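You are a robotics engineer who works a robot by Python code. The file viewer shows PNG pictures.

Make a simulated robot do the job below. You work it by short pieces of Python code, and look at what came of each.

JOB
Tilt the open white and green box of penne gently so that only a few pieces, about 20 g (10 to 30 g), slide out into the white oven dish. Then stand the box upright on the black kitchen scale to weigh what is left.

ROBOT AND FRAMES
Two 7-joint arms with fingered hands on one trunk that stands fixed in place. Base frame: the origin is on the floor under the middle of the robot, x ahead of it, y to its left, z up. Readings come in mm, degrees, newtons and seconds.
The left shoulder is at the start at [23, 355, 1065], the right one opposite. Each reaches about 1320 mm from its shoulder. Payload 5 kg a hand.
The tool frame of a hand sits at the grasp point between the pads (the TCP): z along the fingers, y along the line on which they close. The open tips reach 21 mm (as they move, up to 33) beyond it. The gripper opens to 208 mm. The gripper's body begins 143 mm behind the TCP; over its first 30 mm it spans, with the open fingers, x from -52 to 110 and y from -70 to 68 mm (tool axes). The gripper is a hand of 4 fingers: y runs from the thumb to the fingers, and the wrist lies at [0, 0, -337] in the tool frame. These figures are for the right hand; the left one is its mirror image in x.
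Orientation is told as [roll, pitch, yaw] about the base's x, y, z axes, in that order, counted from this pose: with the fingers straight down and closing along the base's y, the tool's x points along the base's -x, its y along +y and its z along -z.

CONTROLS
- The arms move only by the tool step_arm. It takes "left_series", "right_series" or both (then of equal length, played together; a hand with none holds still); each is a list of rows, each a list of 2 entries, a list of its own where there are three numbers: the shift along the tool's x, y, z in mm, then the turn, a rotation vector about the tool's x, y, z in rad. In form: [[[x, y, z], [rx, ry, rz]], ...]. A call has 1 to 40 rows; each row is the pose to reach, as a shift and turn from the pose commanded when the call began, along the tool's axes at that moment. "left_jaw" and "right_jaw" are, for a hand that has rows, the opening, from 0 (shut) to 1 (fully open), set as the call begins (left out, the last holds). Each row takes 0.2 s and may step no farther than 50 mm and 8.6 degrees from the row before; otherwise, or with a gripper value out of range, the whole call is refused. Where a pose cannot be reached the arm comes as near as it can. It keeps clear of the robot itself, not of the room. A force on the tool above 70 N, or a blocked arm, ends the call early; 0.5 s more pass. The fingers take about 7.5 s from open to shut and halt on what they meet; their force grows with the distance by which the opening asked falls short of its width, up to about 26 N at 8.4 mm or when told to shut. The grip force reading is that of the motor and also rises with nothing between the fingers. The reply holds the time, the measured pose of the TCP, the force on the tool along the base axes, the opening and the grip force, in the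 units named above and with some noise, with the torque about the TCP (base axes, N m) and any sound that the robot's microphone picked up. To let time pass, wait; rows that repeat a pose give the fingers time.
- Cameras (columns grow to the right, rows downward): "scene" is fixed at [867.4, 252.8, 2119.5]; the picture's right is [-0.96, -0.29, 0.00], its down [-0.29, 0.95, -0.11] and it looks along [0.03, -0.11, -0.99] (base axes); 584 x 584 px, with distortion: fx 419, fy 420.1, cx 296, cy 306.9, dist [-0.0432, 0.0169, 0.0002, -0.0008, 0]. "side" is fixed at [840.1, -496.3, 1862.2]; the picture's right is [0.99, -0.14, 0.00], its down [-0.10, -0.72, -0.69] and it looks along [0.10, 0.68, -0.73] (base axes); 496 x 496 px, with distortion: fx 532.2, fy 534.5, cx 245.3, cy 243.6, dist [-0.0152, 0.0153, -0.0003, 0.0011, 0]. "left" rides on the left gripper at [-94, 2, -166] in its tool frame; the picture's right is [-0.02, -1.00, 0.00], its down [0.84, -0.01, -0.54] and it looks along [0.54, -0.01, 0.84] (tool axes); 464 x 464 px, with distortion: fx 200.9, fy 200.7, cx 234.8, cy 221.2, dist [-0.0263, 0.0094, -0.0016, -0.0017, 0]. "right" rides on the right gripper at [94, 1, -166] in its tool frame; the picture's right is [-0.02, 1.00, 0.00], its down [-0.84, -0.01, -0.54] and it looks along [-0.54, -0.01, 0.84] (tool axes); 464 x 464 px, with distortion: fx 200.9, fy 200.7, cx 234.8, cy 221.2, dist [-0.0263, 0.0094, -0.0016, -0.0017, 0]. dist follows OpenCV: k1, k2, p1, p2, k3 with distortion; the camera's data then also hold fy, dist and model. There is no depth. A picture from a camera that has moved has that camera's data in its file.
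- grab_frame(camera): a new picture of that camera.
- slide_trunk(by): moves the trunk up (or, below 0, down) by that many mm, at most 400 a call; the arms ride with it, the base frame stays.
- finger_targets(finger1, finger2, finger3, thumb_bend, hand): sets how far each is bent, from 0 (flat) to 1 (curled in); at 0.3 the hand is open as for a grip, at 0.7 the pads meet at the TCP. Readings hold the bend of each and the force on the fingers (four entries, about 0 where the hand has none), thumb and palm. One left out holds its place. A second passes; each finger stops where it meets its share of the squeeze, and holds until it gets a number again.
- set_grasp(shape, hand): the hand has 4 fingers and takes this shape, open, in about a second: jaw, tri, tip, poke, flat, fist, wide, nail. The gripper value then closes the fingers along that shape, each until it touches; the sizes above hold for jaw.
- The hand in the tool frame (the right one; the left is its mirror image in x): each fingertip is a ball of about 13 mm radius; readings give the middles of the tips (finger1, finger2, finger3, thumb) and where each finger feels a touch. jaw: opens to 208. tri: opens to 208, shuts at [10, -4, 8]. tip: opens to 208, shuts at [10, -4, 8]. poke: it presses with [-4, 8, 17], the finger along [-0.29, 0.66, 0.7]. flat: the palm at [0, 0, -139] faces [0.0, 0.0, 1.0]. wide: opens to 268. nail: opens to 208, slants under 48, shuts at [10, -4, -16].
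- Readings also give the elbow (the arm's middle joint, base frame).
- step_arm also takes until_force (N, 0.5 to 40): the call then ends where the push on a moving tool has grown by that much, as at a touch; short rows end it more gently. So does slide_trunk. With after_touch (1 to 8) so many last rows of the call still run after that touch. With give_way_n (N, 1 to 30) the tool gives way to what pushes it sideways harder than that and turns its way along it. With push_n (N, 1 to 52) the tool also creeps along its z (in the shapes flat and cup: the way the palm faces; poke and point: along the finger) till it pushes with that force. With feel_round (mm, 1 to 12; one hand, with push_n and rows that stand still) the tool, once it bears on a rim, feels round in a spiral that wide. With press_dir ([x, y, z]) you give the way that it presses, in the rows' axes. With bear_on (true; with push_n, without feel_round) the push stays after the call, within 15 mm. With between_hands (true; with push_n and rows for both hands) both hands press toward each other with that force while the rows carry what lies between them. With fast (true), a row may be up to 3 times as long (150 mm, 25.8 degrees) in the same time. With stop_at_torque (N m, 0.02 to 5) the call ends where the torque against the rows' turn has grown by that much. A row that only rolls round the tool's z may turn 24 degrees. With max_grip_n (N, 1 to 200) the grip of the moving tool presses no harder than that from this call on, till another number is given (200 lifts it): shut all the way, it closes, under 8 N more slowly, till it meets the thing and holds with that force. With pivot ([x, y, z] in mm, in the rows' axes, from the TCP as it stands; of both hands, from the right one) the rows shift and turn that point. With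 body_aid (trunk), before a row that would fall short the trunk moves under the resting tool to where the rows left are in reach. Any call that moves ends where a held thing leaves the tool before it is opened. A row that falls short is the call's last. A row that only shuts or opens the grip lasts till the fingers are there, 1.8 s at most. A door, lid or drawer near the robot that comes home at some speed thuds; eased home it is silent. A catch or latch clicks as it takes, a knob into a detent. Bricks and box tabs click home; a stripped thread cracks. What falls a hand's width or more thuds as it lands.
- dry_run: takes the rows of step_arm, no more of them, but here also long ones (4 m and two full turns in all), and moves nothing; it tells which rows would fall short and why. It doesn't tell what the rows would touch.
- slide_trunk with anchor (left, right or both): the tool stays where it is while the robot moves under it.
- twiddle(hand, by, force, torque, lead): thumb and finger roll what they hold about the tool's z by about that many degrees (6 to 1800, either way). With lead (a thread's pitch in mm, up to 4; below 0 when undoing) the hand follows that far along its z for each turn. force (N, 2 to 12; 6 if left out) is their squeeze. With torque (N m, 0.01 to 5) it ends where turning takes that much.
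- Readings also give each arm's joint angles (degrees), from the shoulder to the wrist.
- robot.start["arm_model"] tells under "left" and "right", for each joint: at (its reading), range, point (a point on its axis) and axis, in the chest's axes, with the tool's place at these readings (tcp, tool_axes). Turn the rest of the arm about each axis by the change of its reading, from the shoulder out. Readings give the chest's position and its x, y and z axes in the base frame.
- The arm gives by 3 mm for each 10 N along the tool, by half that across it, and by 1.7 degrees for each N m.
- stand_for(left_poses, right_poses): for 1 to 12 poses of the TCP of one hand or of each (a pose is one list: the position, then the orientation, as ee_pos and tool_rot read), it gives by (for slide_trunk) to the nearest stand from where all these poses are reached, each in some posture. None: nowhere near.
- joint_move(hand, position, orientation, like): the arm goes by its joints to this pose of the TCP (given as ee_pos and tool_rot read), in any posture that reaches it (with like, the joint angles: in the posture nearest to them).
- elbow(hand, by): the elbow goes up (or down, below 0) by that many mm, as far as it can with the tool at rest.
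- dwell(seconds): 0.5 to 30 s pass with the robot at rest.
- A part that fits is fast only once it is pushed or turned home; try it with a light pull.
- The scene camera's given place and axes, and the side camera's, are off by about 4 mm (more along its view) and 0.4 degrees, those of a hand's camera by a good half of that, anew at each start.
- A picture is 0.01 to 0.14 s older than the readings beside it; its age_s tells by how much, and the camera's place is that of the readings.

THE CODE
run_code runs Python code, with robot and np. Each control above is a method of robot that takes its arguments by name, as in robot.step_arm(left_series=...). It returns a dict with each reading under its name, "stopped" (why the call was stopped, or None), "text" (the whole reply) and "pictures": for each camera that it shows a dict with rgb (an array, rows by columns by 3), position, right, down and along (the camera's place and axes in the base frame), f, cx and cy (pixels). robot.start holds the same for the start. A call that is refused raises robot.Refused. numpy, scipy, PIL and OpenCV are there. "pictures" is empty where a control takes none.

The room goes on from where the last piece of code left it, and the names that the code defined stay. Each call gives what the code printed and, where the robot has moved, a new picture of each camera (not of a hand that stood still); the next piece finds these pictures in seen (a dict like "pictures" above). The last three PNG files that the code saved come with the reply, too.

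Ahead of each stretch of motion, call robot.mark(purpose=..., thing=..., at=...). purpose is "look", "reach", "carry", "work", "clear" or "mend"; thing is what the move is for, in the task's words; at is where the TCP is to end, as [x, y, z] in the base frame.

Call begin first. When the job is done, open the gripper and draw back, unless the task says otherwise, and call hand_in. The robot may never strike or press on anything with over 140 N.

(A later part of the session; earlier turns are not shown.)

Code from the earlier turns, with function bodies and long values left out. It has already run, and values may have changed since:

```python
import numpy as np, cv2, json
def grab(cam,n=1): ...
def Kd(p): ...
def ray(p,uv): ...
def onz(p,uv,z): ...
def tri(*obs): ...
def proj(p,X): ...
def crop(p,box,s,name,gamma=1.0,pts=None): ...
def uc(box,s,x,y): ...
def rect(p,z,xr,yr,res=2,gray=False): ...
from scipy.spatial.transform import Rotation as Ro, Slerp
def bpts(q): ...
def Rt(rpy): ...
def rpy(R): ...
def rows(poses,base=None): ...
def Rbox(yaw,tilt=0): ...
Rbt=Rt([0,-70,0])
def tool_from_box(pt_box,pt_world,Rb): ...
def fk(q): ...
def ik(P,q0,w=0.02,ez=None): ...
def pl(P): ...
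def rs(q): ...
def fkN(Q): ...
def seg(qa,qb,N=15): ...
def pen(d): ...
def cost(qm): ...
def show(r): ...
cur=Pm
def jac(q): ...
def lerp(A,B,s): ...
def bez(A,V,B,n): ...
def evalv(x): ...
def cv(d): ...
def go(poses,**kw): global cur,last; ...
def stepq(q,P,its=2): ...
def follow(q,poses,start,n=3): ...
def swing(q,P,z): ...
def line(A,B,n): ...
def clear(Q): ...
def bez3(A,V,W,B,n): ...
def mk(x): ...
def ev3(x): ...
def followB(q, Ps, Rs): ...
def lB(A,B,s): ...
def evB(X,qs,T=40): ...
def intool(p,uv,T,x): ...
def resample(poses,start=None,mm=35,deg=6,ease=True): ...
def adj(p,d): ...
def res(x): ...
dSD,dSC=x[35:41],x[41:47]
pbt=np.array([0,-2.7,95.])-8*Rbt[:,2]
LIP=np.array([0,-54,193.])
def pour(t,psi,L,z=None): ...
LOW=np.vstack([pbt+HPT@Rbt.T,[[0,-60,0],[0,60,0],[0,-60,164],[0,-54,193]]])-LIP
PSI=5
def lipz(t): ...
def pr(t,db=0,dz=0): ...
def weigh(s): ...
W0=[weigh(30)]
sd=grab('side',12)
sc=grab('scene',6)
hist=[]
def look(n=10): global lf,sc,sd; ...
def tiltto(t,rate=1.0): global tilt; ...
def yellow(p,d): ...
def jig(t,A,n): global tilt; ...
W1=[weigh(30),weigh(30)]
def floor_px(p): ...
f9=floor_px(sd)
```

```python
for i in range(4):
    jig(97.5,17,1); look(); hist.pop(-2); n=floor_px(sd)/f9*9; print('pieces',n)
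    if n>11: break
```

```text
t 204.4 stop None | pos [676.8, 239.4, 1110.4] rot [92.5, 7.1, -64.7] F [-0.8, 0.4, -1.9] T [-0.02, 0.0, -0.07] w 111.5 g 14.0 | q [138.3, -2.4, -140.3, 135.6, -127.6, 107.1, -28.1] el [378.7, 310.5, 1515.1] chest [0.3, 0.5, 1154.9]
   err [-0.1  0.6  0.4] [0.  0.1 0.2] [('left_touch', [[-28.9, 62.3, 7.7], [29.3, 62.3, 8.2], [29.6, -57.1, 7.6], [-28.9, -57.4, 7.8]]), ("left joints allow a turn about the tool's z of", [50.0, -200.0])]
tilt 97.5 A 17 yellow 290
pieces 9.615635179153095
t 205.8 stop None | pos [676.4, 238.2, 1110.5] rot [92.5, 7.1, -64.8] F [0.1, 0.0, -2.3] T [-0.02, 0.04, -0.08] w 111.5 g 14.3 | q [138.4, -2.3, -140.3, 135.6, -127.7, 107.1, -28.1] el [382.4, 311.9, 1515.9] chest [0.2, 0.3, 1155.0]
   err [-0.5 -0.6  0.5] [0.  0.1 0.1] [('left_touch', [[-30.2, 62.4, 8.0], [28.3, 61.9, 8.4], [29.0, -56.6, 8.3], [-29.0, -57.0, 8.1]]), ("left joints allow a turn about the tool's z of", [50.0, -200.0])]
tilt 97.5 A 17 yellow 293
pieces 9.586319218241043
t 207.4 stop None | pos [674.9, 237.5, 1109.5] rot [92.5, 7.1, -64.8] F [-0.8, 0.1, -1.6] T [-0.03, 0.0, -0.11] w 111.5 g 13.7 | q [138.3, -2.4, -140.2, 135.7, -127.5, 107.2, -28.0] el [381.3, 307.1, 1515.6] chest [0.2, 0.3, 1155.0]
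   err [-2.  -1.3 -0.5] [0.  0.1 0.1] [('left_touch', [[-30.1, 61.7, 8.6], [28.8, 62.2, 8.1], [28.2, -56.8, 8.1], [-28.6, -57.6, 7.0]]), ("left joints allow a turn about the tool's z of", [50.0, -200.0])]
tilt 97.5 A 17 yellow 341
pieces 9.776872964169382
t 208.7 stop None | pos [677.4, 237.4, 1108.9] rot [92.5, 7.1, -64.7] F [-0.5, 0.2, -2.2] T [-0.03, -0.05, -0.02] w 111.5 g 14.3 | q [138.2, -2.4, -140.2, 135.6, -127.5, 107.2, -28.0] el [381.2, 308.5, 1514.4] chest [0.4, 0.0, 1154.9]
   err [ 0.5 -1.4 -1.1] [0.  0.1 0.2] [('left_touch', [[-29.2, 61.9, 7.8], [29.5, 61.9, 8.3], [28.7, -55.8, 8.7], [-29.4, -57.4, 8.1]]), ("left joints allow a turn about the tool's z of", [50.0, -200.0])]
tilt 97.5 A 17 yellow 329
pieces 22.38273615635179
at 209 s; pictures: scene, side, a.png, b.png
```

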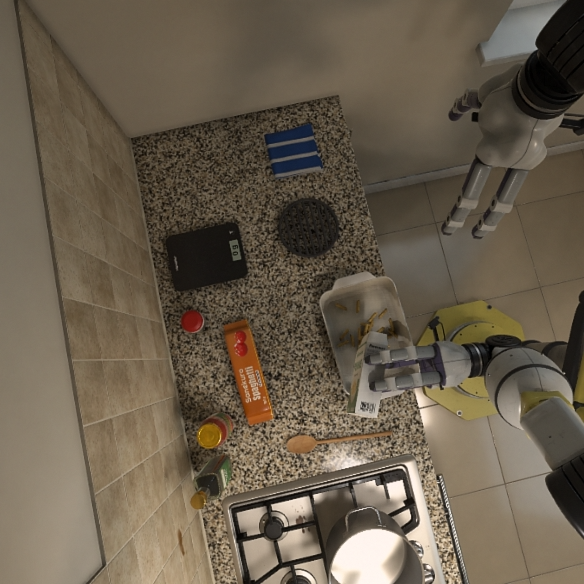

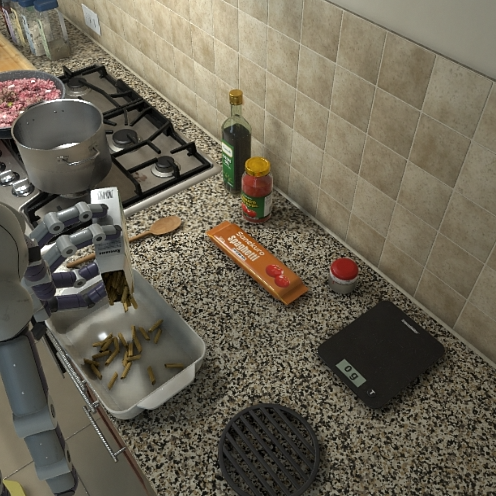

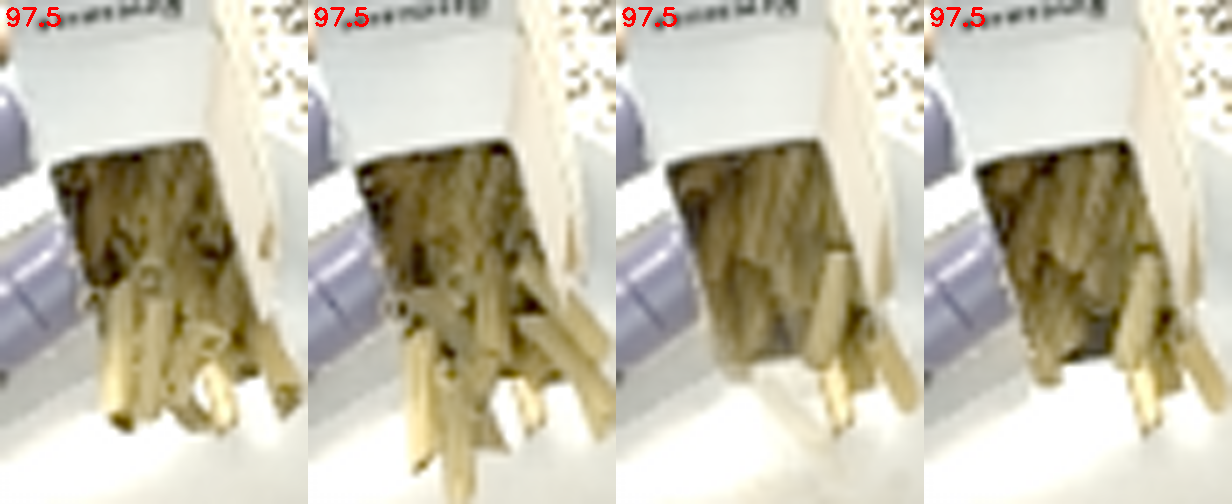

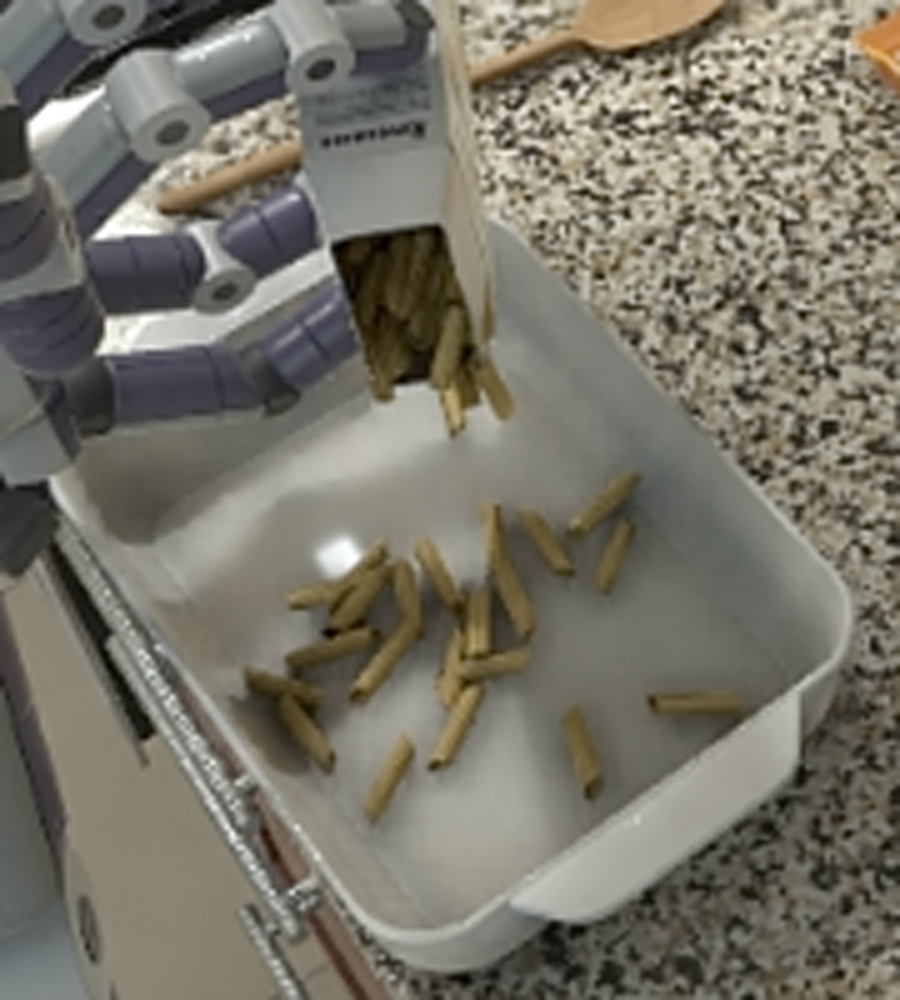

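```python
ts=[97,96,94.5,92.5,90,87,83,78,72,66,60,54,48,42,36,31,27,25]
pp=[pr(t,0,np.interp(t,[25,97.5],[8,0])) for t in ts]
print(robot.dry_run(left_series=rows(pp))['text'][:60], clear(follow(np.array(last['left_joint angles']),pp,cur)))
robot.mark(purpose='work',thing='box of penne',at=[float(v) for v in pp[-1][0]])
r=go(pp); tilt=25
W2=[weigh(30)]; look(); crop(sd,(65,300,200,405),8,'b.png',0.8); crop(sc,(315,270,420,380),9,'c.png',0.7)
```

```text
every row is in reach
left fingertips at the last pose, as n {'arm': 303, 'hand': 173, 'ez': 1466, 'lim': 3}
t 214.2 stop None | pos [676.1, 237.5, 1113.0] rot [54.1, -58.3, -44.5] F [-0.2, 0.9, -1.6] T [0.0, 0.0, -0.03] w 111.3 g 13.2 | q [134.4, 27.3, -122.8, 140.9, -133.2, 95.2, 11.4] el [370.2, 560.3, 1463.5] chest [-0.1, -0.4, 1156.5]
   err [-0.8 -0.3  0.2] [ 0.2 -0.1  0.1] [('left_touch', [[-30.0, 61.2, 7.9], [28.4, 62.5, 8.3], [30.0, -57.1, 8.3], [-28.7, -56.9, 7.8]]), ("left joints allow a turn about the tool's z of", [200.0, -180.0])]
t 244.2 dwell 30 [0.02, -0.01, -1.9] right [-0.02, 0.03, 0.01] [-0.02, 0.05, 0.01]
at 244 s; pictures: scene, left, side, a.png, b.png, c.png
```

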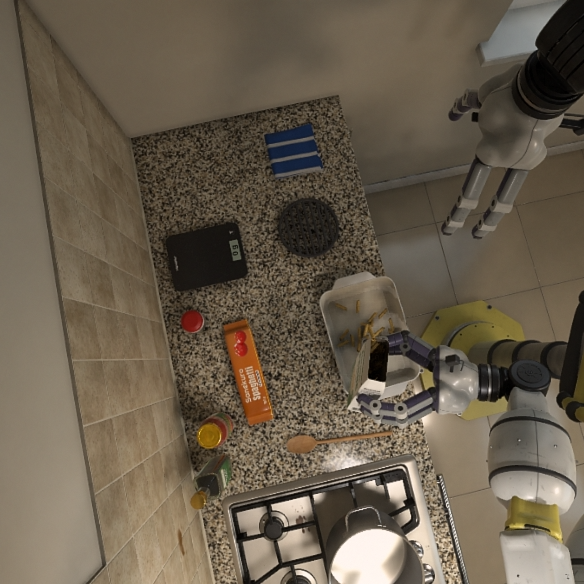

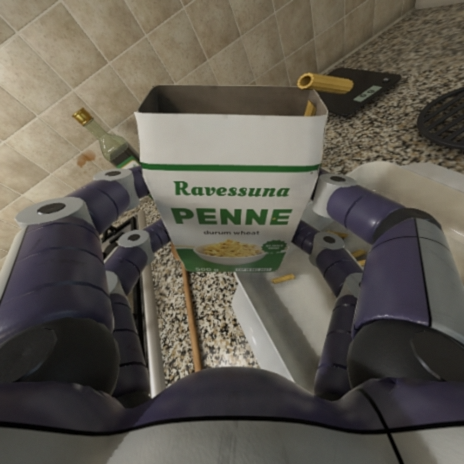

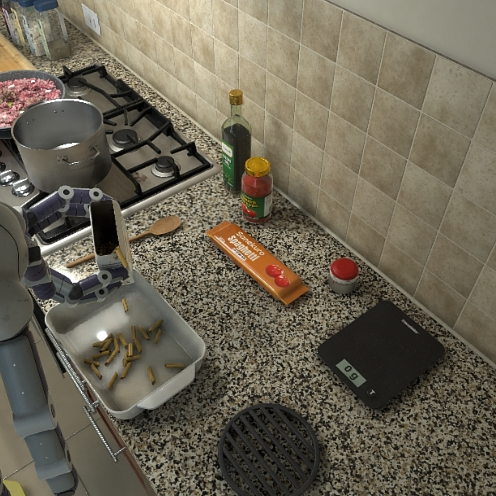

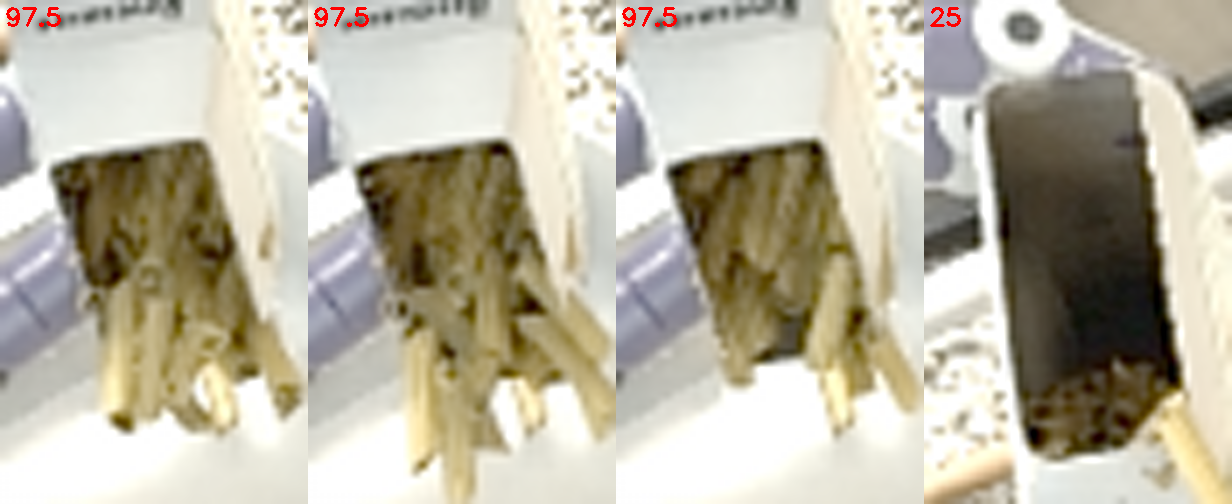

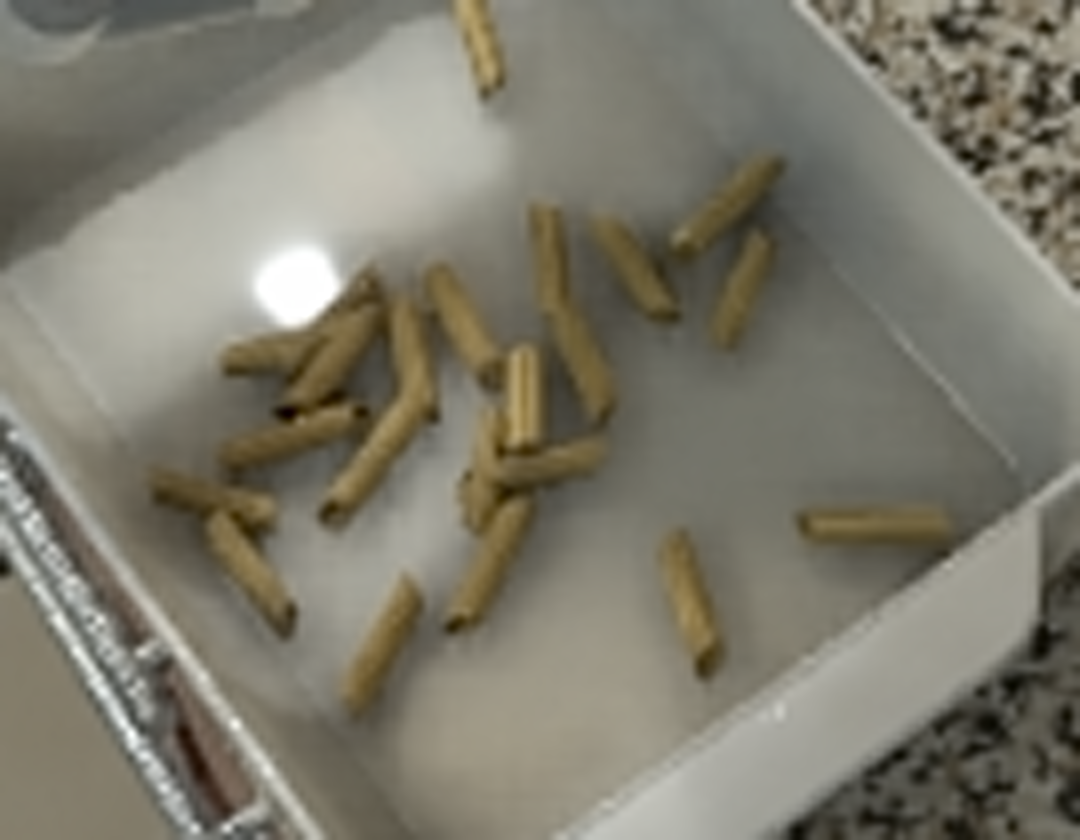

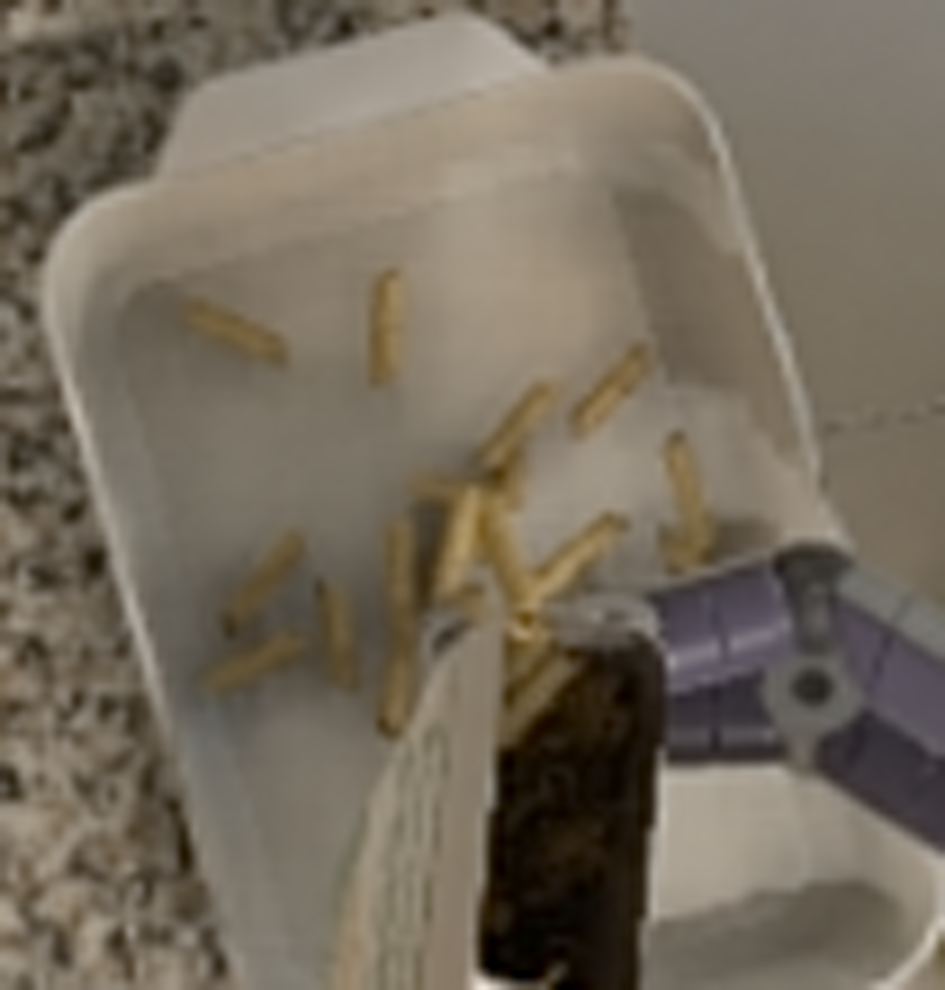

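```python
lf=grab('left',8); crop(lf,(260,50,380,150),8,'a.png',0.7); crop(sd,(80,190,160,320),8,'b.png',0.7)
Rb=cur[1]@Rbt.T; ob=cur[0]-Rb@pbt
for a,b in [((303,82),(118,249)),((352,87),(127,267))]:
    X,e=tri((lf,a),(adj(sd,dSD),b)); print(X,e,(Rb.T@(X-ob)).round(1))
```

```text
[ 708.9  159.6 1183.4] [0.6, 0.6] [ 17.5 -46.  195.8]
[ 721.   130.2 1164.3] [1.5, 1.5] [ 27.  -81.5 191.3]
at 244 s; pictures: a.png, b.png
```

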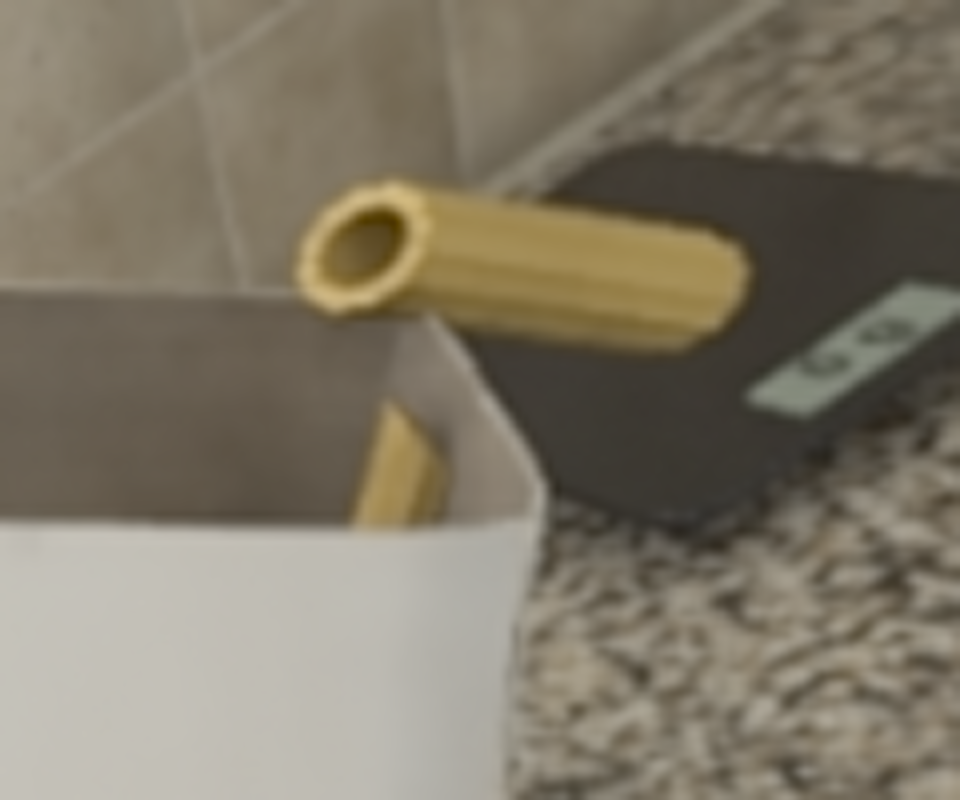

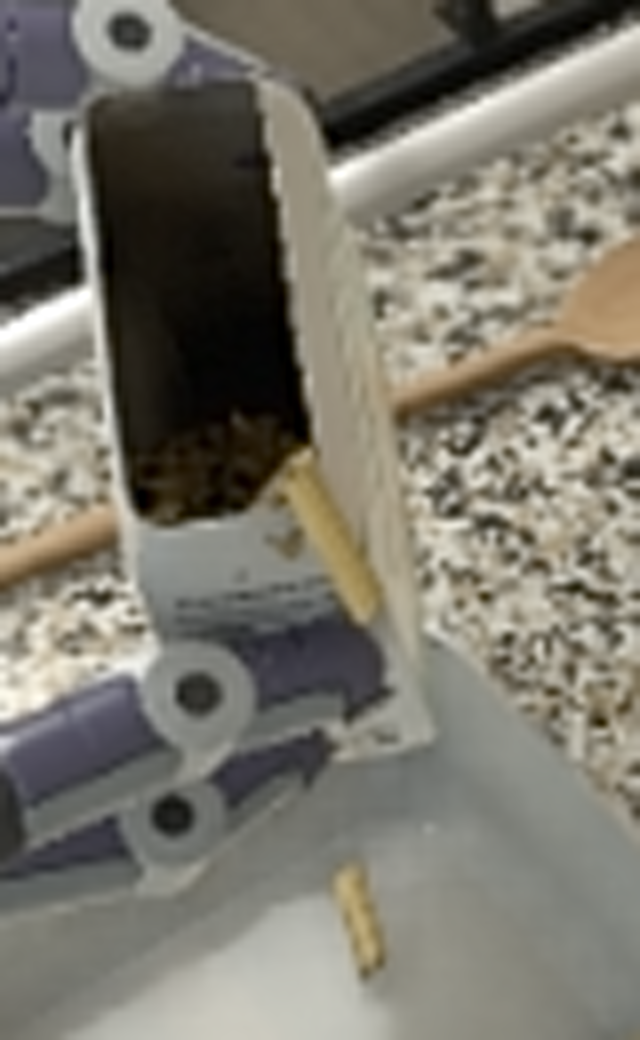

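```python
W2+=[weigh(30) for i in range(3)]
def est():
    N=np.array([0]*len(W0)+[9]*len(W1)+[22]*len(W2));Y=-np.array(W0+W1+W2)/9.81e-3;A=np.c_[np.ones(len(N)),-N];c=np.linalg.lstsq(A,Y,rcond=None)[0];s=2.9*np.sqrt(np.diag(np.linalg.inv(A.T@A)));print(Y.round(1),c,s,'poured',22*c[1],'+-',22*s[1])
est(); lf=grab('left',4); crop(lf,(260,50,380,150),8,'a.png',0.7)
```

```text
t 274.2 dwell 30 [0.01, 0.02, -1.89] right [0.0, 0.01, -0.05] [0.04, 0.0, -0.01]
t 304.2 dwell 30 [-0.07, 0.0, -1.91] right [-0.02, 0.04, -0.01] [-0.03, 0.01, -0.01]
t 334.2 dwell 30 [0.07, -0.03, -1.89] right [-0.02, -0.01, 0.04] [-0.01, 0.03, 0.0]
[214.1 218.1 201.8 204.9 193.7 192.7 194.7 192.7] [214.67764968   0.98850032] [1.78333328 0.11012217] poured 21.747007122347064 +- 2.4226877648116036
at 334 s; pictures: scene, side, a.png
```

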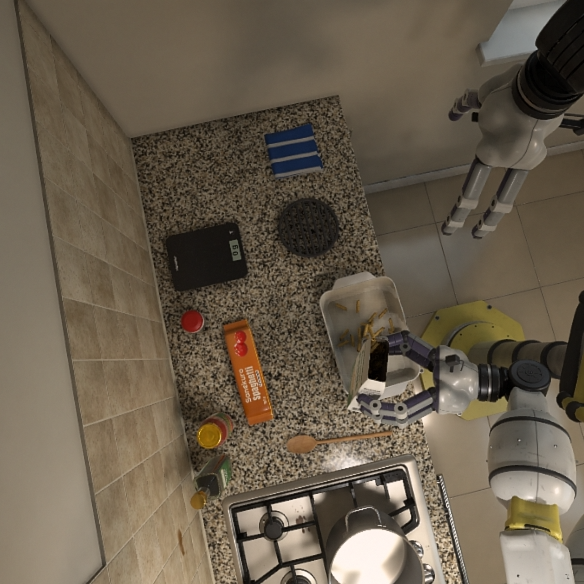

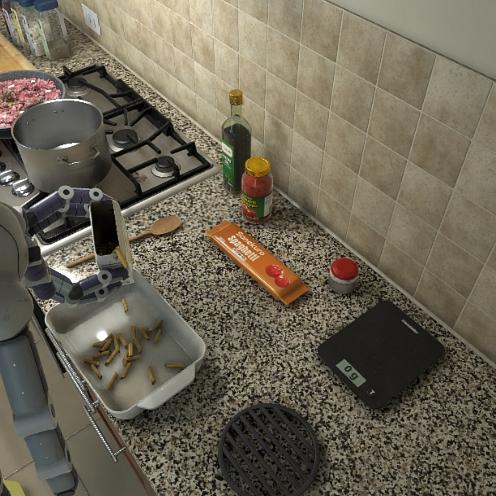

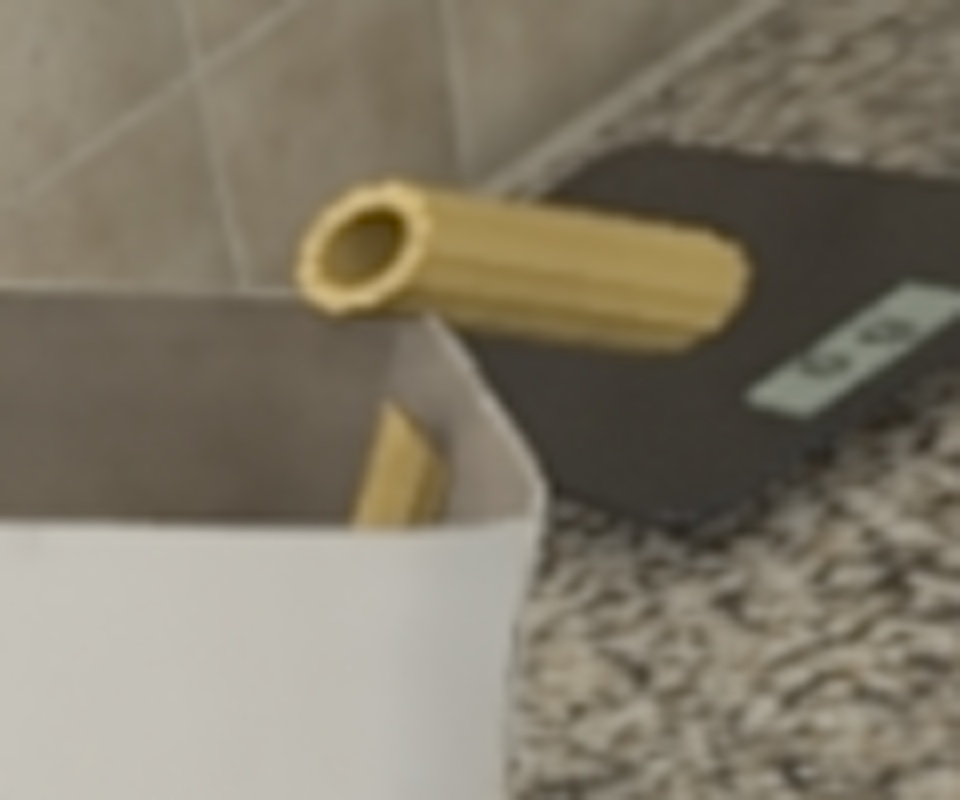

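```python
PC=np.array([22,-63,193.]); pc0=ob+Rb@PC; print(pc0)
CORN=np.array([[a,b,c] for a in(-25,25) for b in(-60,60) for c in (0,193)],float)
def back(s,dw=0):
    t=25-55*s; Rbb=Ro.from_euler('z',PSI+3*s,degrees=True).as_matrix()@Ro.from_euler('y',-10*s,degrees=True).as_matrix()@Rbox(0,t)
    z=1000-((CORN-PC)@Rbb.T)[:,2].min()
    return tool_from_box(PC,np.array([pc0[0]+8*s,pc0[1]-30*s+dw,z]),Rbb)
pp=resample([back(s) for s in np.linspace(0,1,11)[1:]],mm=20,deg=4.5); qn=np.array(last['left_joint angles']); Q=follow(qn,pp,cur); print(Q[::3].round(),clear(Q),fk(Q[-1])[2][[3,5]].round())
tx=robot.dry_run(left_series=rows(pp))['text'];print(tx[:200])
if tx.startswith('every') and clear(Q)['arm']>150 and clear(Q)['lim']>=1:
    robot.mark(purpose='mend',thing='piece of penne on the rim of the box',at=[float(v) for v in pp[-1][0]])
    r=go(pp); tilt=-30; look(4); lf=grab('left',4); crop(lf,(260,50,380,150),8,'a.png',0.7)
```

```text
[ 714.62719271  145.79169523 1173.64954811]
[[ 134.   28. -122.  141. -134.   95.   13.]
 [ 131.   28. -120.  141. -138.   96.   22.]
 [ 126.   28. -118.  141. -144.   96.   33.]
 [ 122.   28. -116.  140. -150.   97.   43.]
 [ 118.   28. -114.  138. -157.   98.   52.]] {'arm': 207, 'hand': 178, 'ez': 1349, 'lim': 3} [[ 448.  557. 1349.]
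 [ 378.  130. 1161.]]
every row is in reach
left fingertips at the last pose, as now bent (base frame): [[722.0, 196.0, 1106.0], [714.0, 167.0, 1056.0], [719.0, 46.0, 1124.0], [727.0, 75.0, 1174.0]]
t 337.6 stop None | pos [712.3, 118.4, 1118.3] rot [-75.2, -59.3, 75.2] F [-0.3, -0.7, -2.5] T [0.08, 0.03, -0.01] w 111.2 g 13.5 | q [116.5, 27.0, -113.8, 137.9, -159.7, 97.9, 55.8] el [447.5, 556.3, 1349.8] chest [-0.1, -0.4, 1156.6]
   err [-0.3 -0.6  1. ] [-0.1  0.1 -0.1] [('left_touch', [[-30.3, 61.8, 7.9], [29.0, 61.5, 8.2], [29.1, -56.6, 8.3], [-28.4, -57.2, 9.0]]), ("left joints allow a turn about the tool's z of", [270.0, -120.0])]
at 339 s; pictures: scene, left, side, b.png, a.png
```

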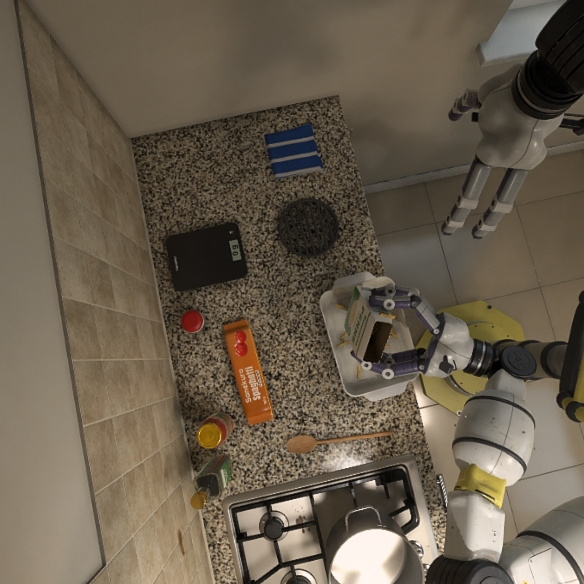

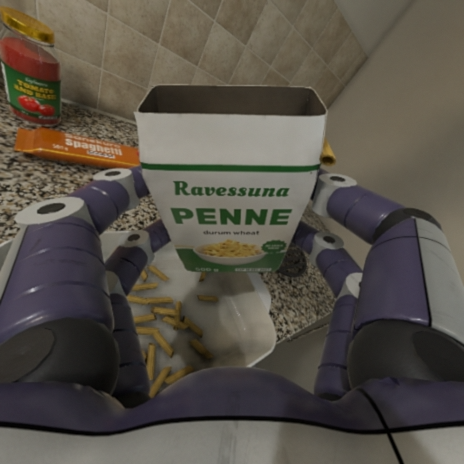

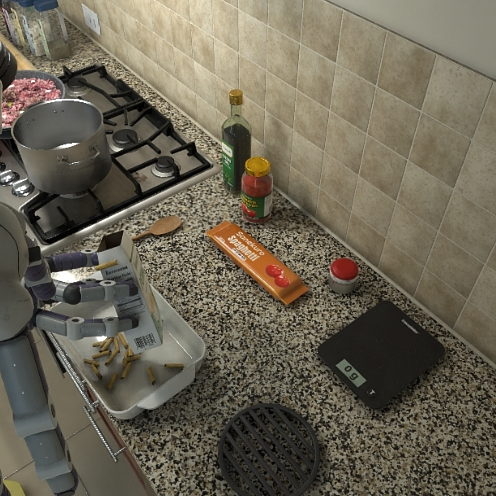

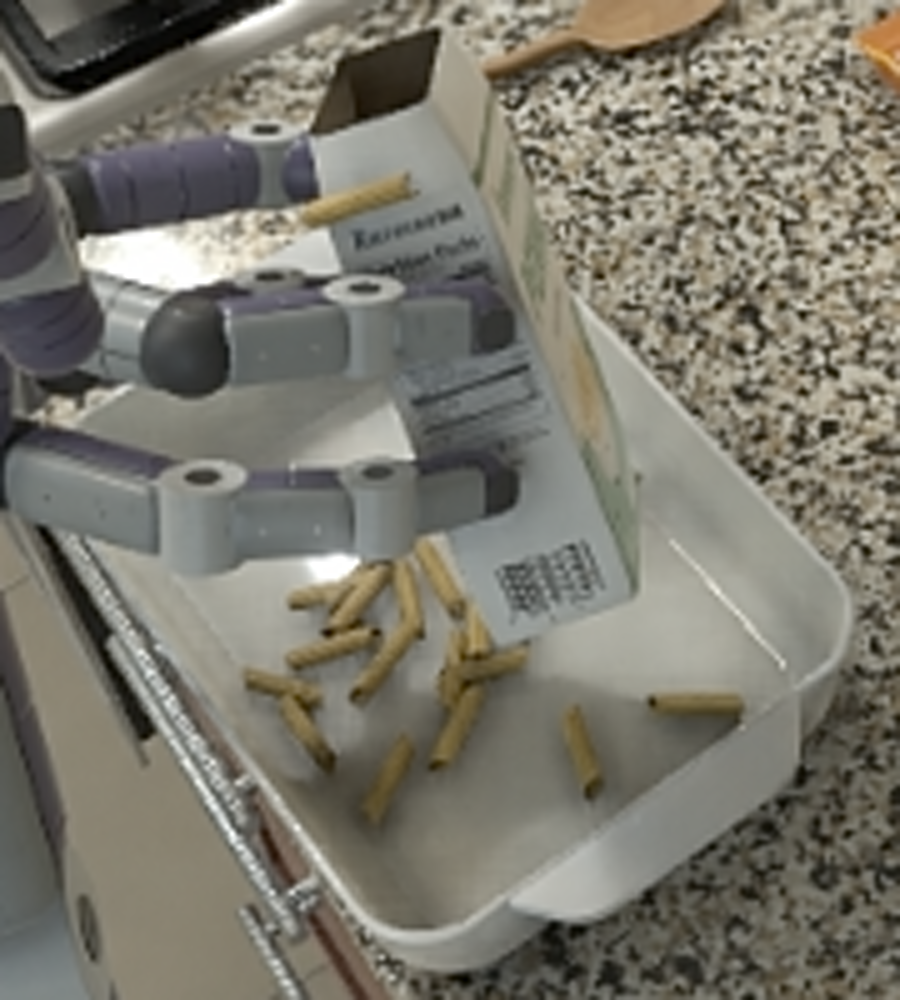

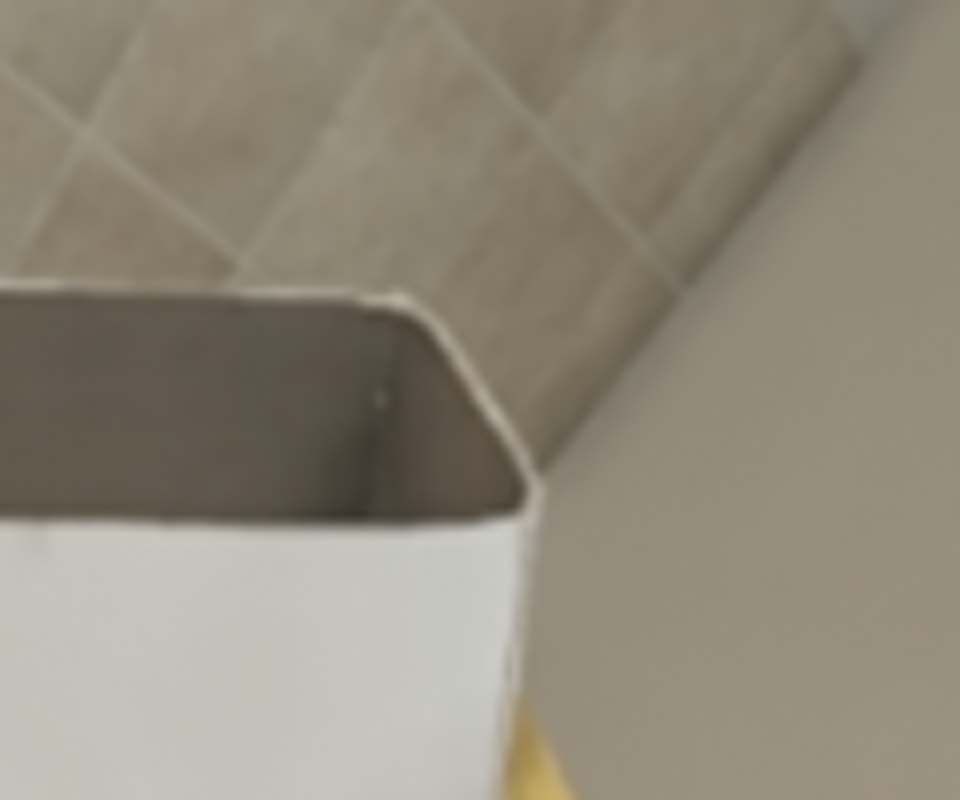

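```python
lf=grab('left',6); sd=grab('side',8); sc=grab('scene',8); rg=grab('right',8)
crop(lf,(280,110,400,230),8,'a.png',0.7); crop(sd,(70,220,170,350),8,'b.png',0.8); crop(sc,(335,275,435,375),9,'c.png',0.7)
Rb=cur[1]@Rbt.T; ob=cur[0]-Rb@pbt
for uv in [(95.5,268.5),(116.5,261.5)]:
    o,v=ray(adj(sd,dSD),uv); o=Rb.T@(o-ob); v=Rb.T@v; print([(o+v*(w-o[1])/v[1]).round() for w in(-62,-70,-80,-90)])
```

```text
[array([-29., -62., 171.]), array([-27., -70., 173.]), array([-25., -80., 176.]), array([-23., -90., 179.])]
[array([  7., -62., 171.]), array([  8., -70., 173.]), array([ 10., -80., 176.]), array([ 12., -90., 179.])]
at 339 s; pictures: a.png, b.png, c.png
```

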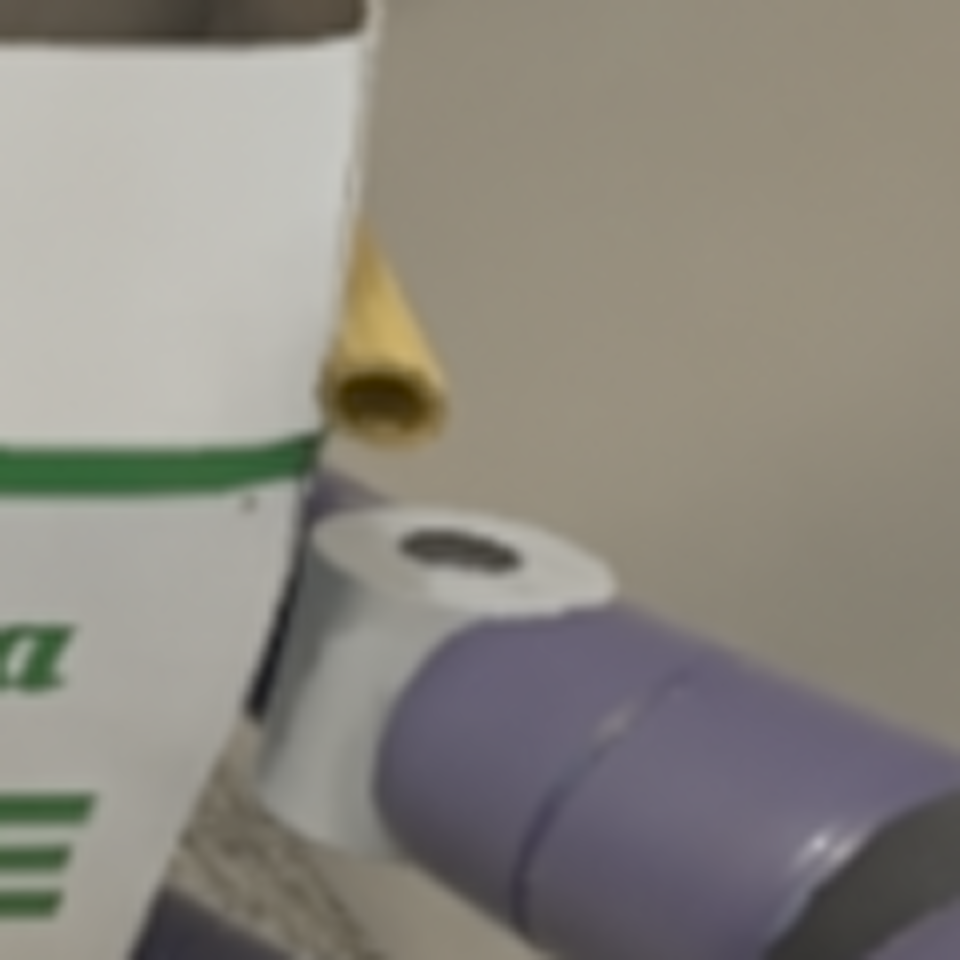

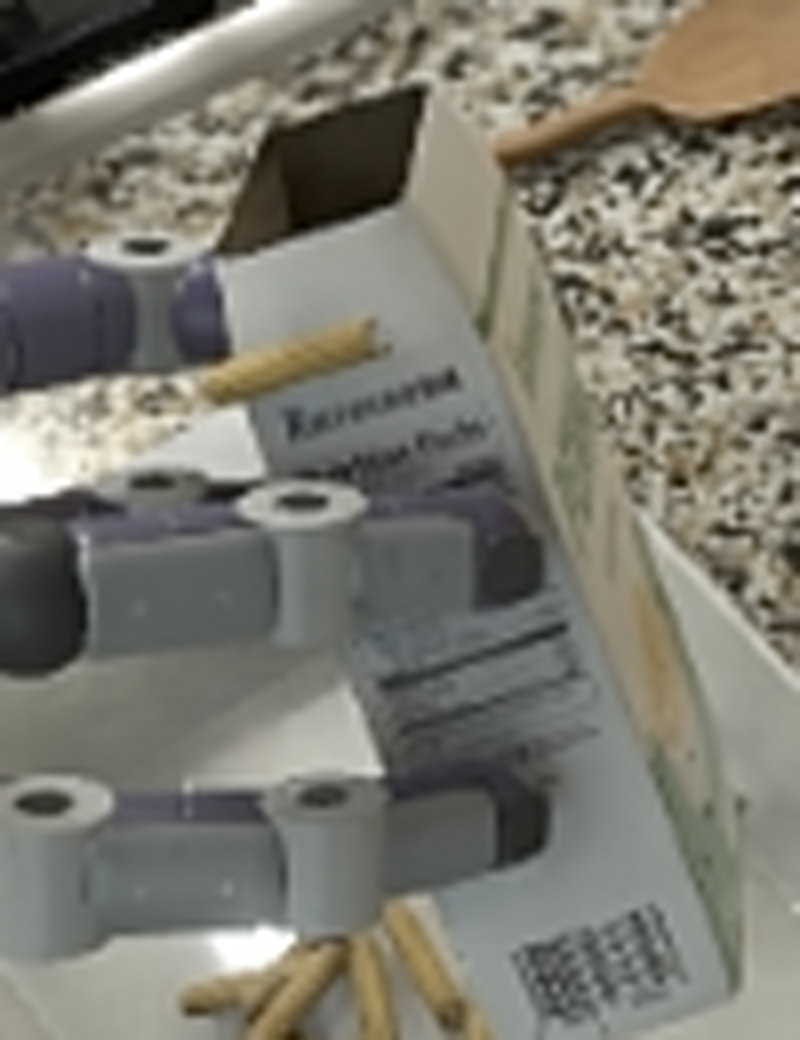

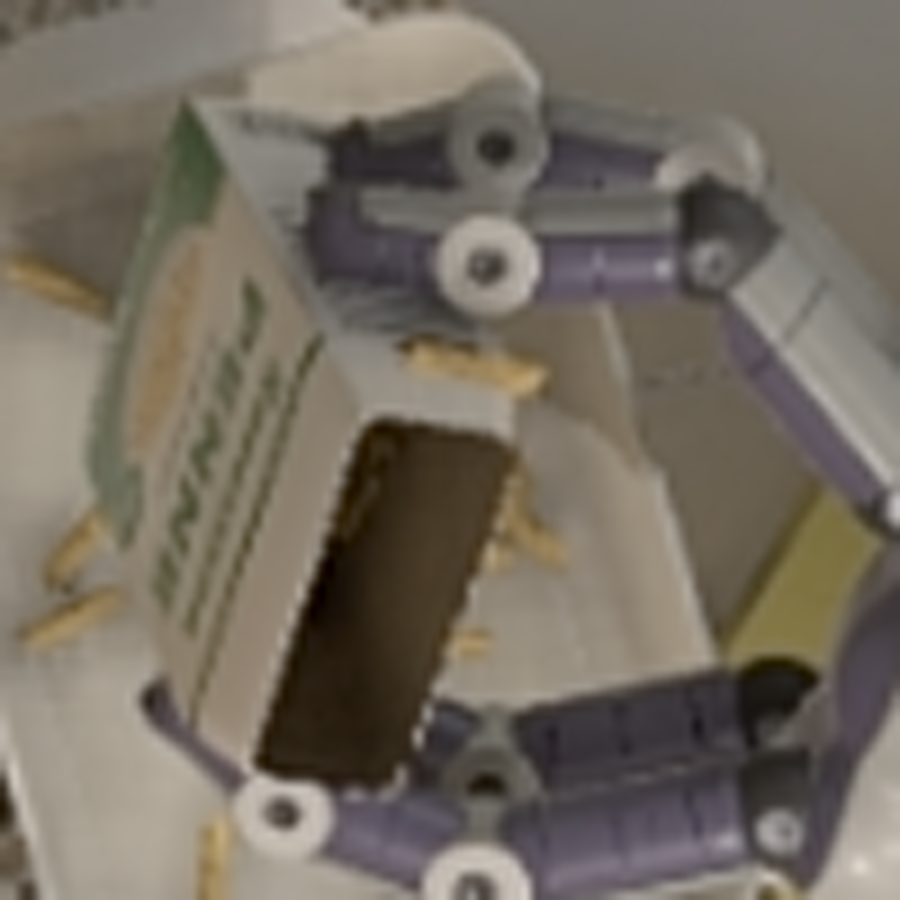

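```python
PC=np.array([-10,-63,171.]); pc1=ob+Rb@PC; print(pc1)
def fwd(t):
    s=np.clip(-t/30,0,1); Rbb=Ro.from_euler('z',PSI+3*s,degrees=True).as_matrix()@Ro.from_euler('y',-10*s,degrees=True).as_matrix()@Rbox(0,t)
    z=995+5*s-min(((CORN-PC)@Rbb.T)[:,2].min(),((LOW+LIP-PC)@Rbb.T)[:,2].min())
    return tool_from_box(PC,np.r_[pc1[:2]*s+np.array([688,138])*(1-s),z],Rbb)
pp=resample([fwd(t) for t in np.linspace(-27,0,10)],mm=15,deg=3)
robot.mark(purpose='mend',thing='piece of penne on the side of the box',at=[float(v) for v in pp[-1][0]])
r=go(pp); tilt=0; look(4); look(4); crop(lf,(280,110,400,230),6,'a.png',0.7)
```

```text
[ 696.22718393  100.97331266 1209.01091844]
t 341.7 stop None | pos [685.3, 198.0, 1092.5] rot [0.1, -70.0, 5.2] F [0.0, -0.3, -2.1] T [0.04, 0.02, 0.07] w 111.2 g 13.7 | q [127.1, 31.4, -117.8, 141.0, -140.1, 91.9, 30.0] el [390.0, 592.7, 1413.9] chest [1.0, -0.5, 1156.9]
   err [ 0.1 -0.3 -0.2] [0.  0.  0.3] [('left_touch', [[-29.8, 61.9, 8.8], [28.5, 62.1, 8.5], [29.5, -57.3, 8.1], [-29.4, -56.8, 8.8]]), ("left joints allow a turn about the tool's z of", [230.0, -180.0])]
at 343 s; pictures: scene, left, side, b.png, a.png
```

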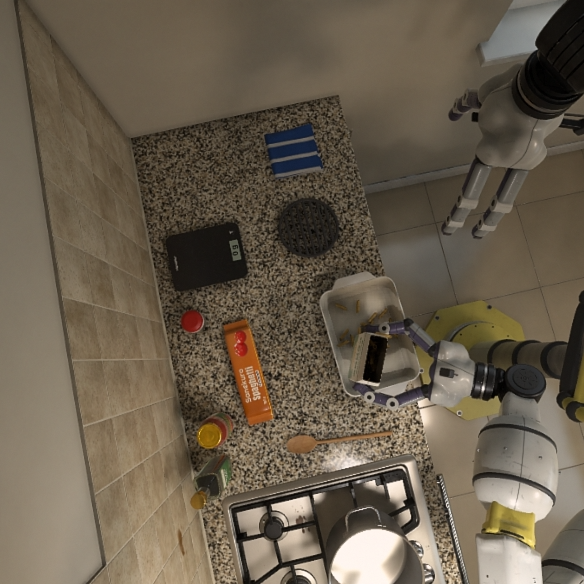

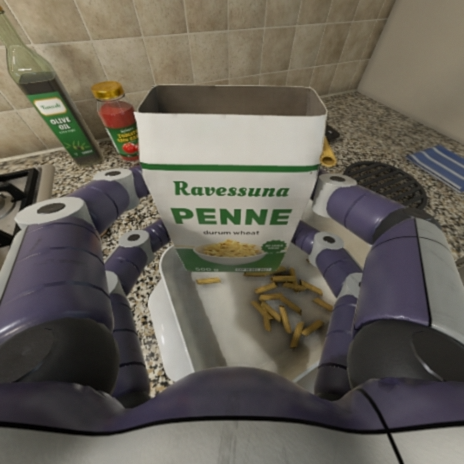

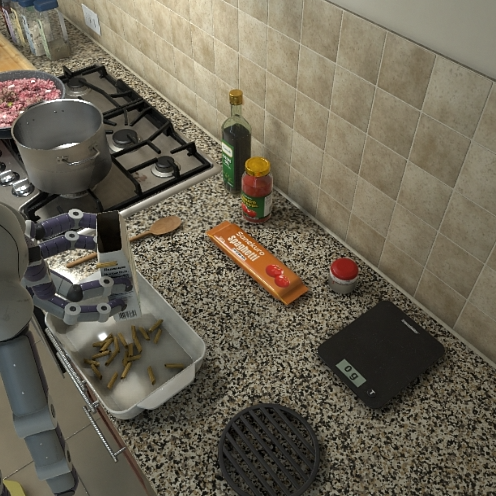

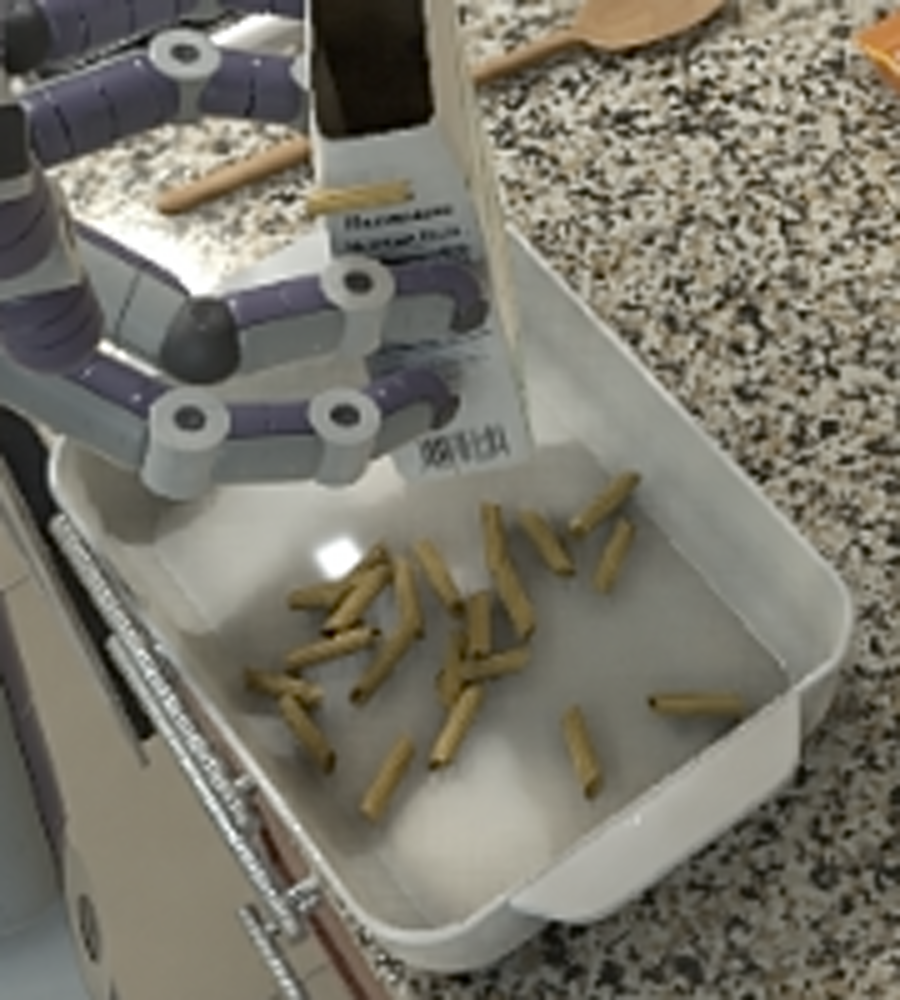

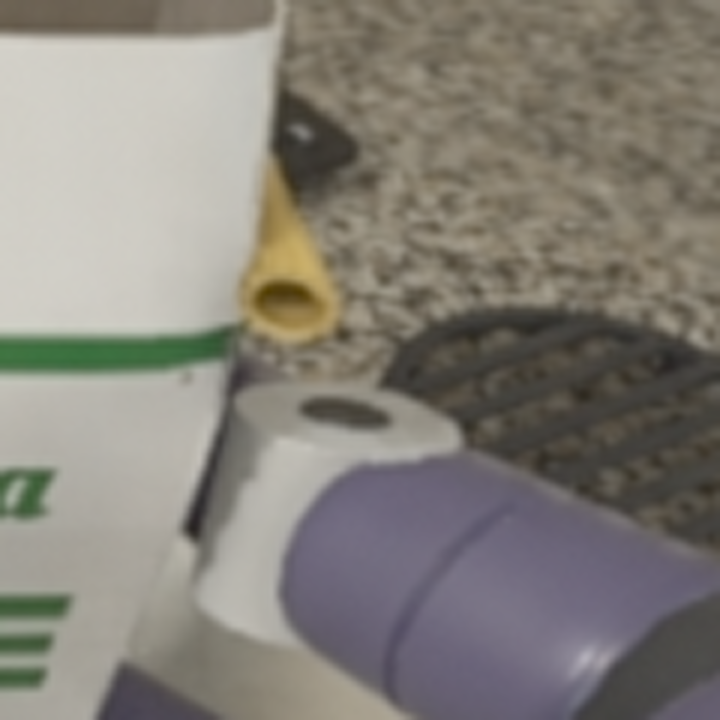

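```python
pp=resample([fwd(t) for t in np.linspace(3.5,35,10)],mm=15,deg=2.5)
robot.mark(purpose='mend',thing='piece of penne on the side of the box',at=[float(v) for v in pp[-1][0]])
r=go(pp); tilt=35; look(6); look(6)
```

```text
t 346.5 stop None | pos [682.5, 229.0, 1107.4] rot [63.5, -50.4, -51.8] F [-0.3, 0.7, -2.0] T [-0.02, -0.04, 0.02] w 111.2 g 14.0 | q [134.8, 21.9, -124.5, 138.4, -130.8, 97.1, 6.4] el [382.3, 516.5, 1481.0] chest [1.4, 0.7, 1154.4]
   err [-0.  -0.3 -0.5] [-0.2  0.2  0.4] [('left_touch', [[-29.7, 63.2, 8.1], [28.9, 61.8, 8.8], [28.9, -57.2, 7.7], [-29.0, -56.9, 7.8]]), ("left joints allow a turn about the tool's z of", [200.0, -180.0])]
at 348 s; pictures: scene, left, side, a.png, b.png
```

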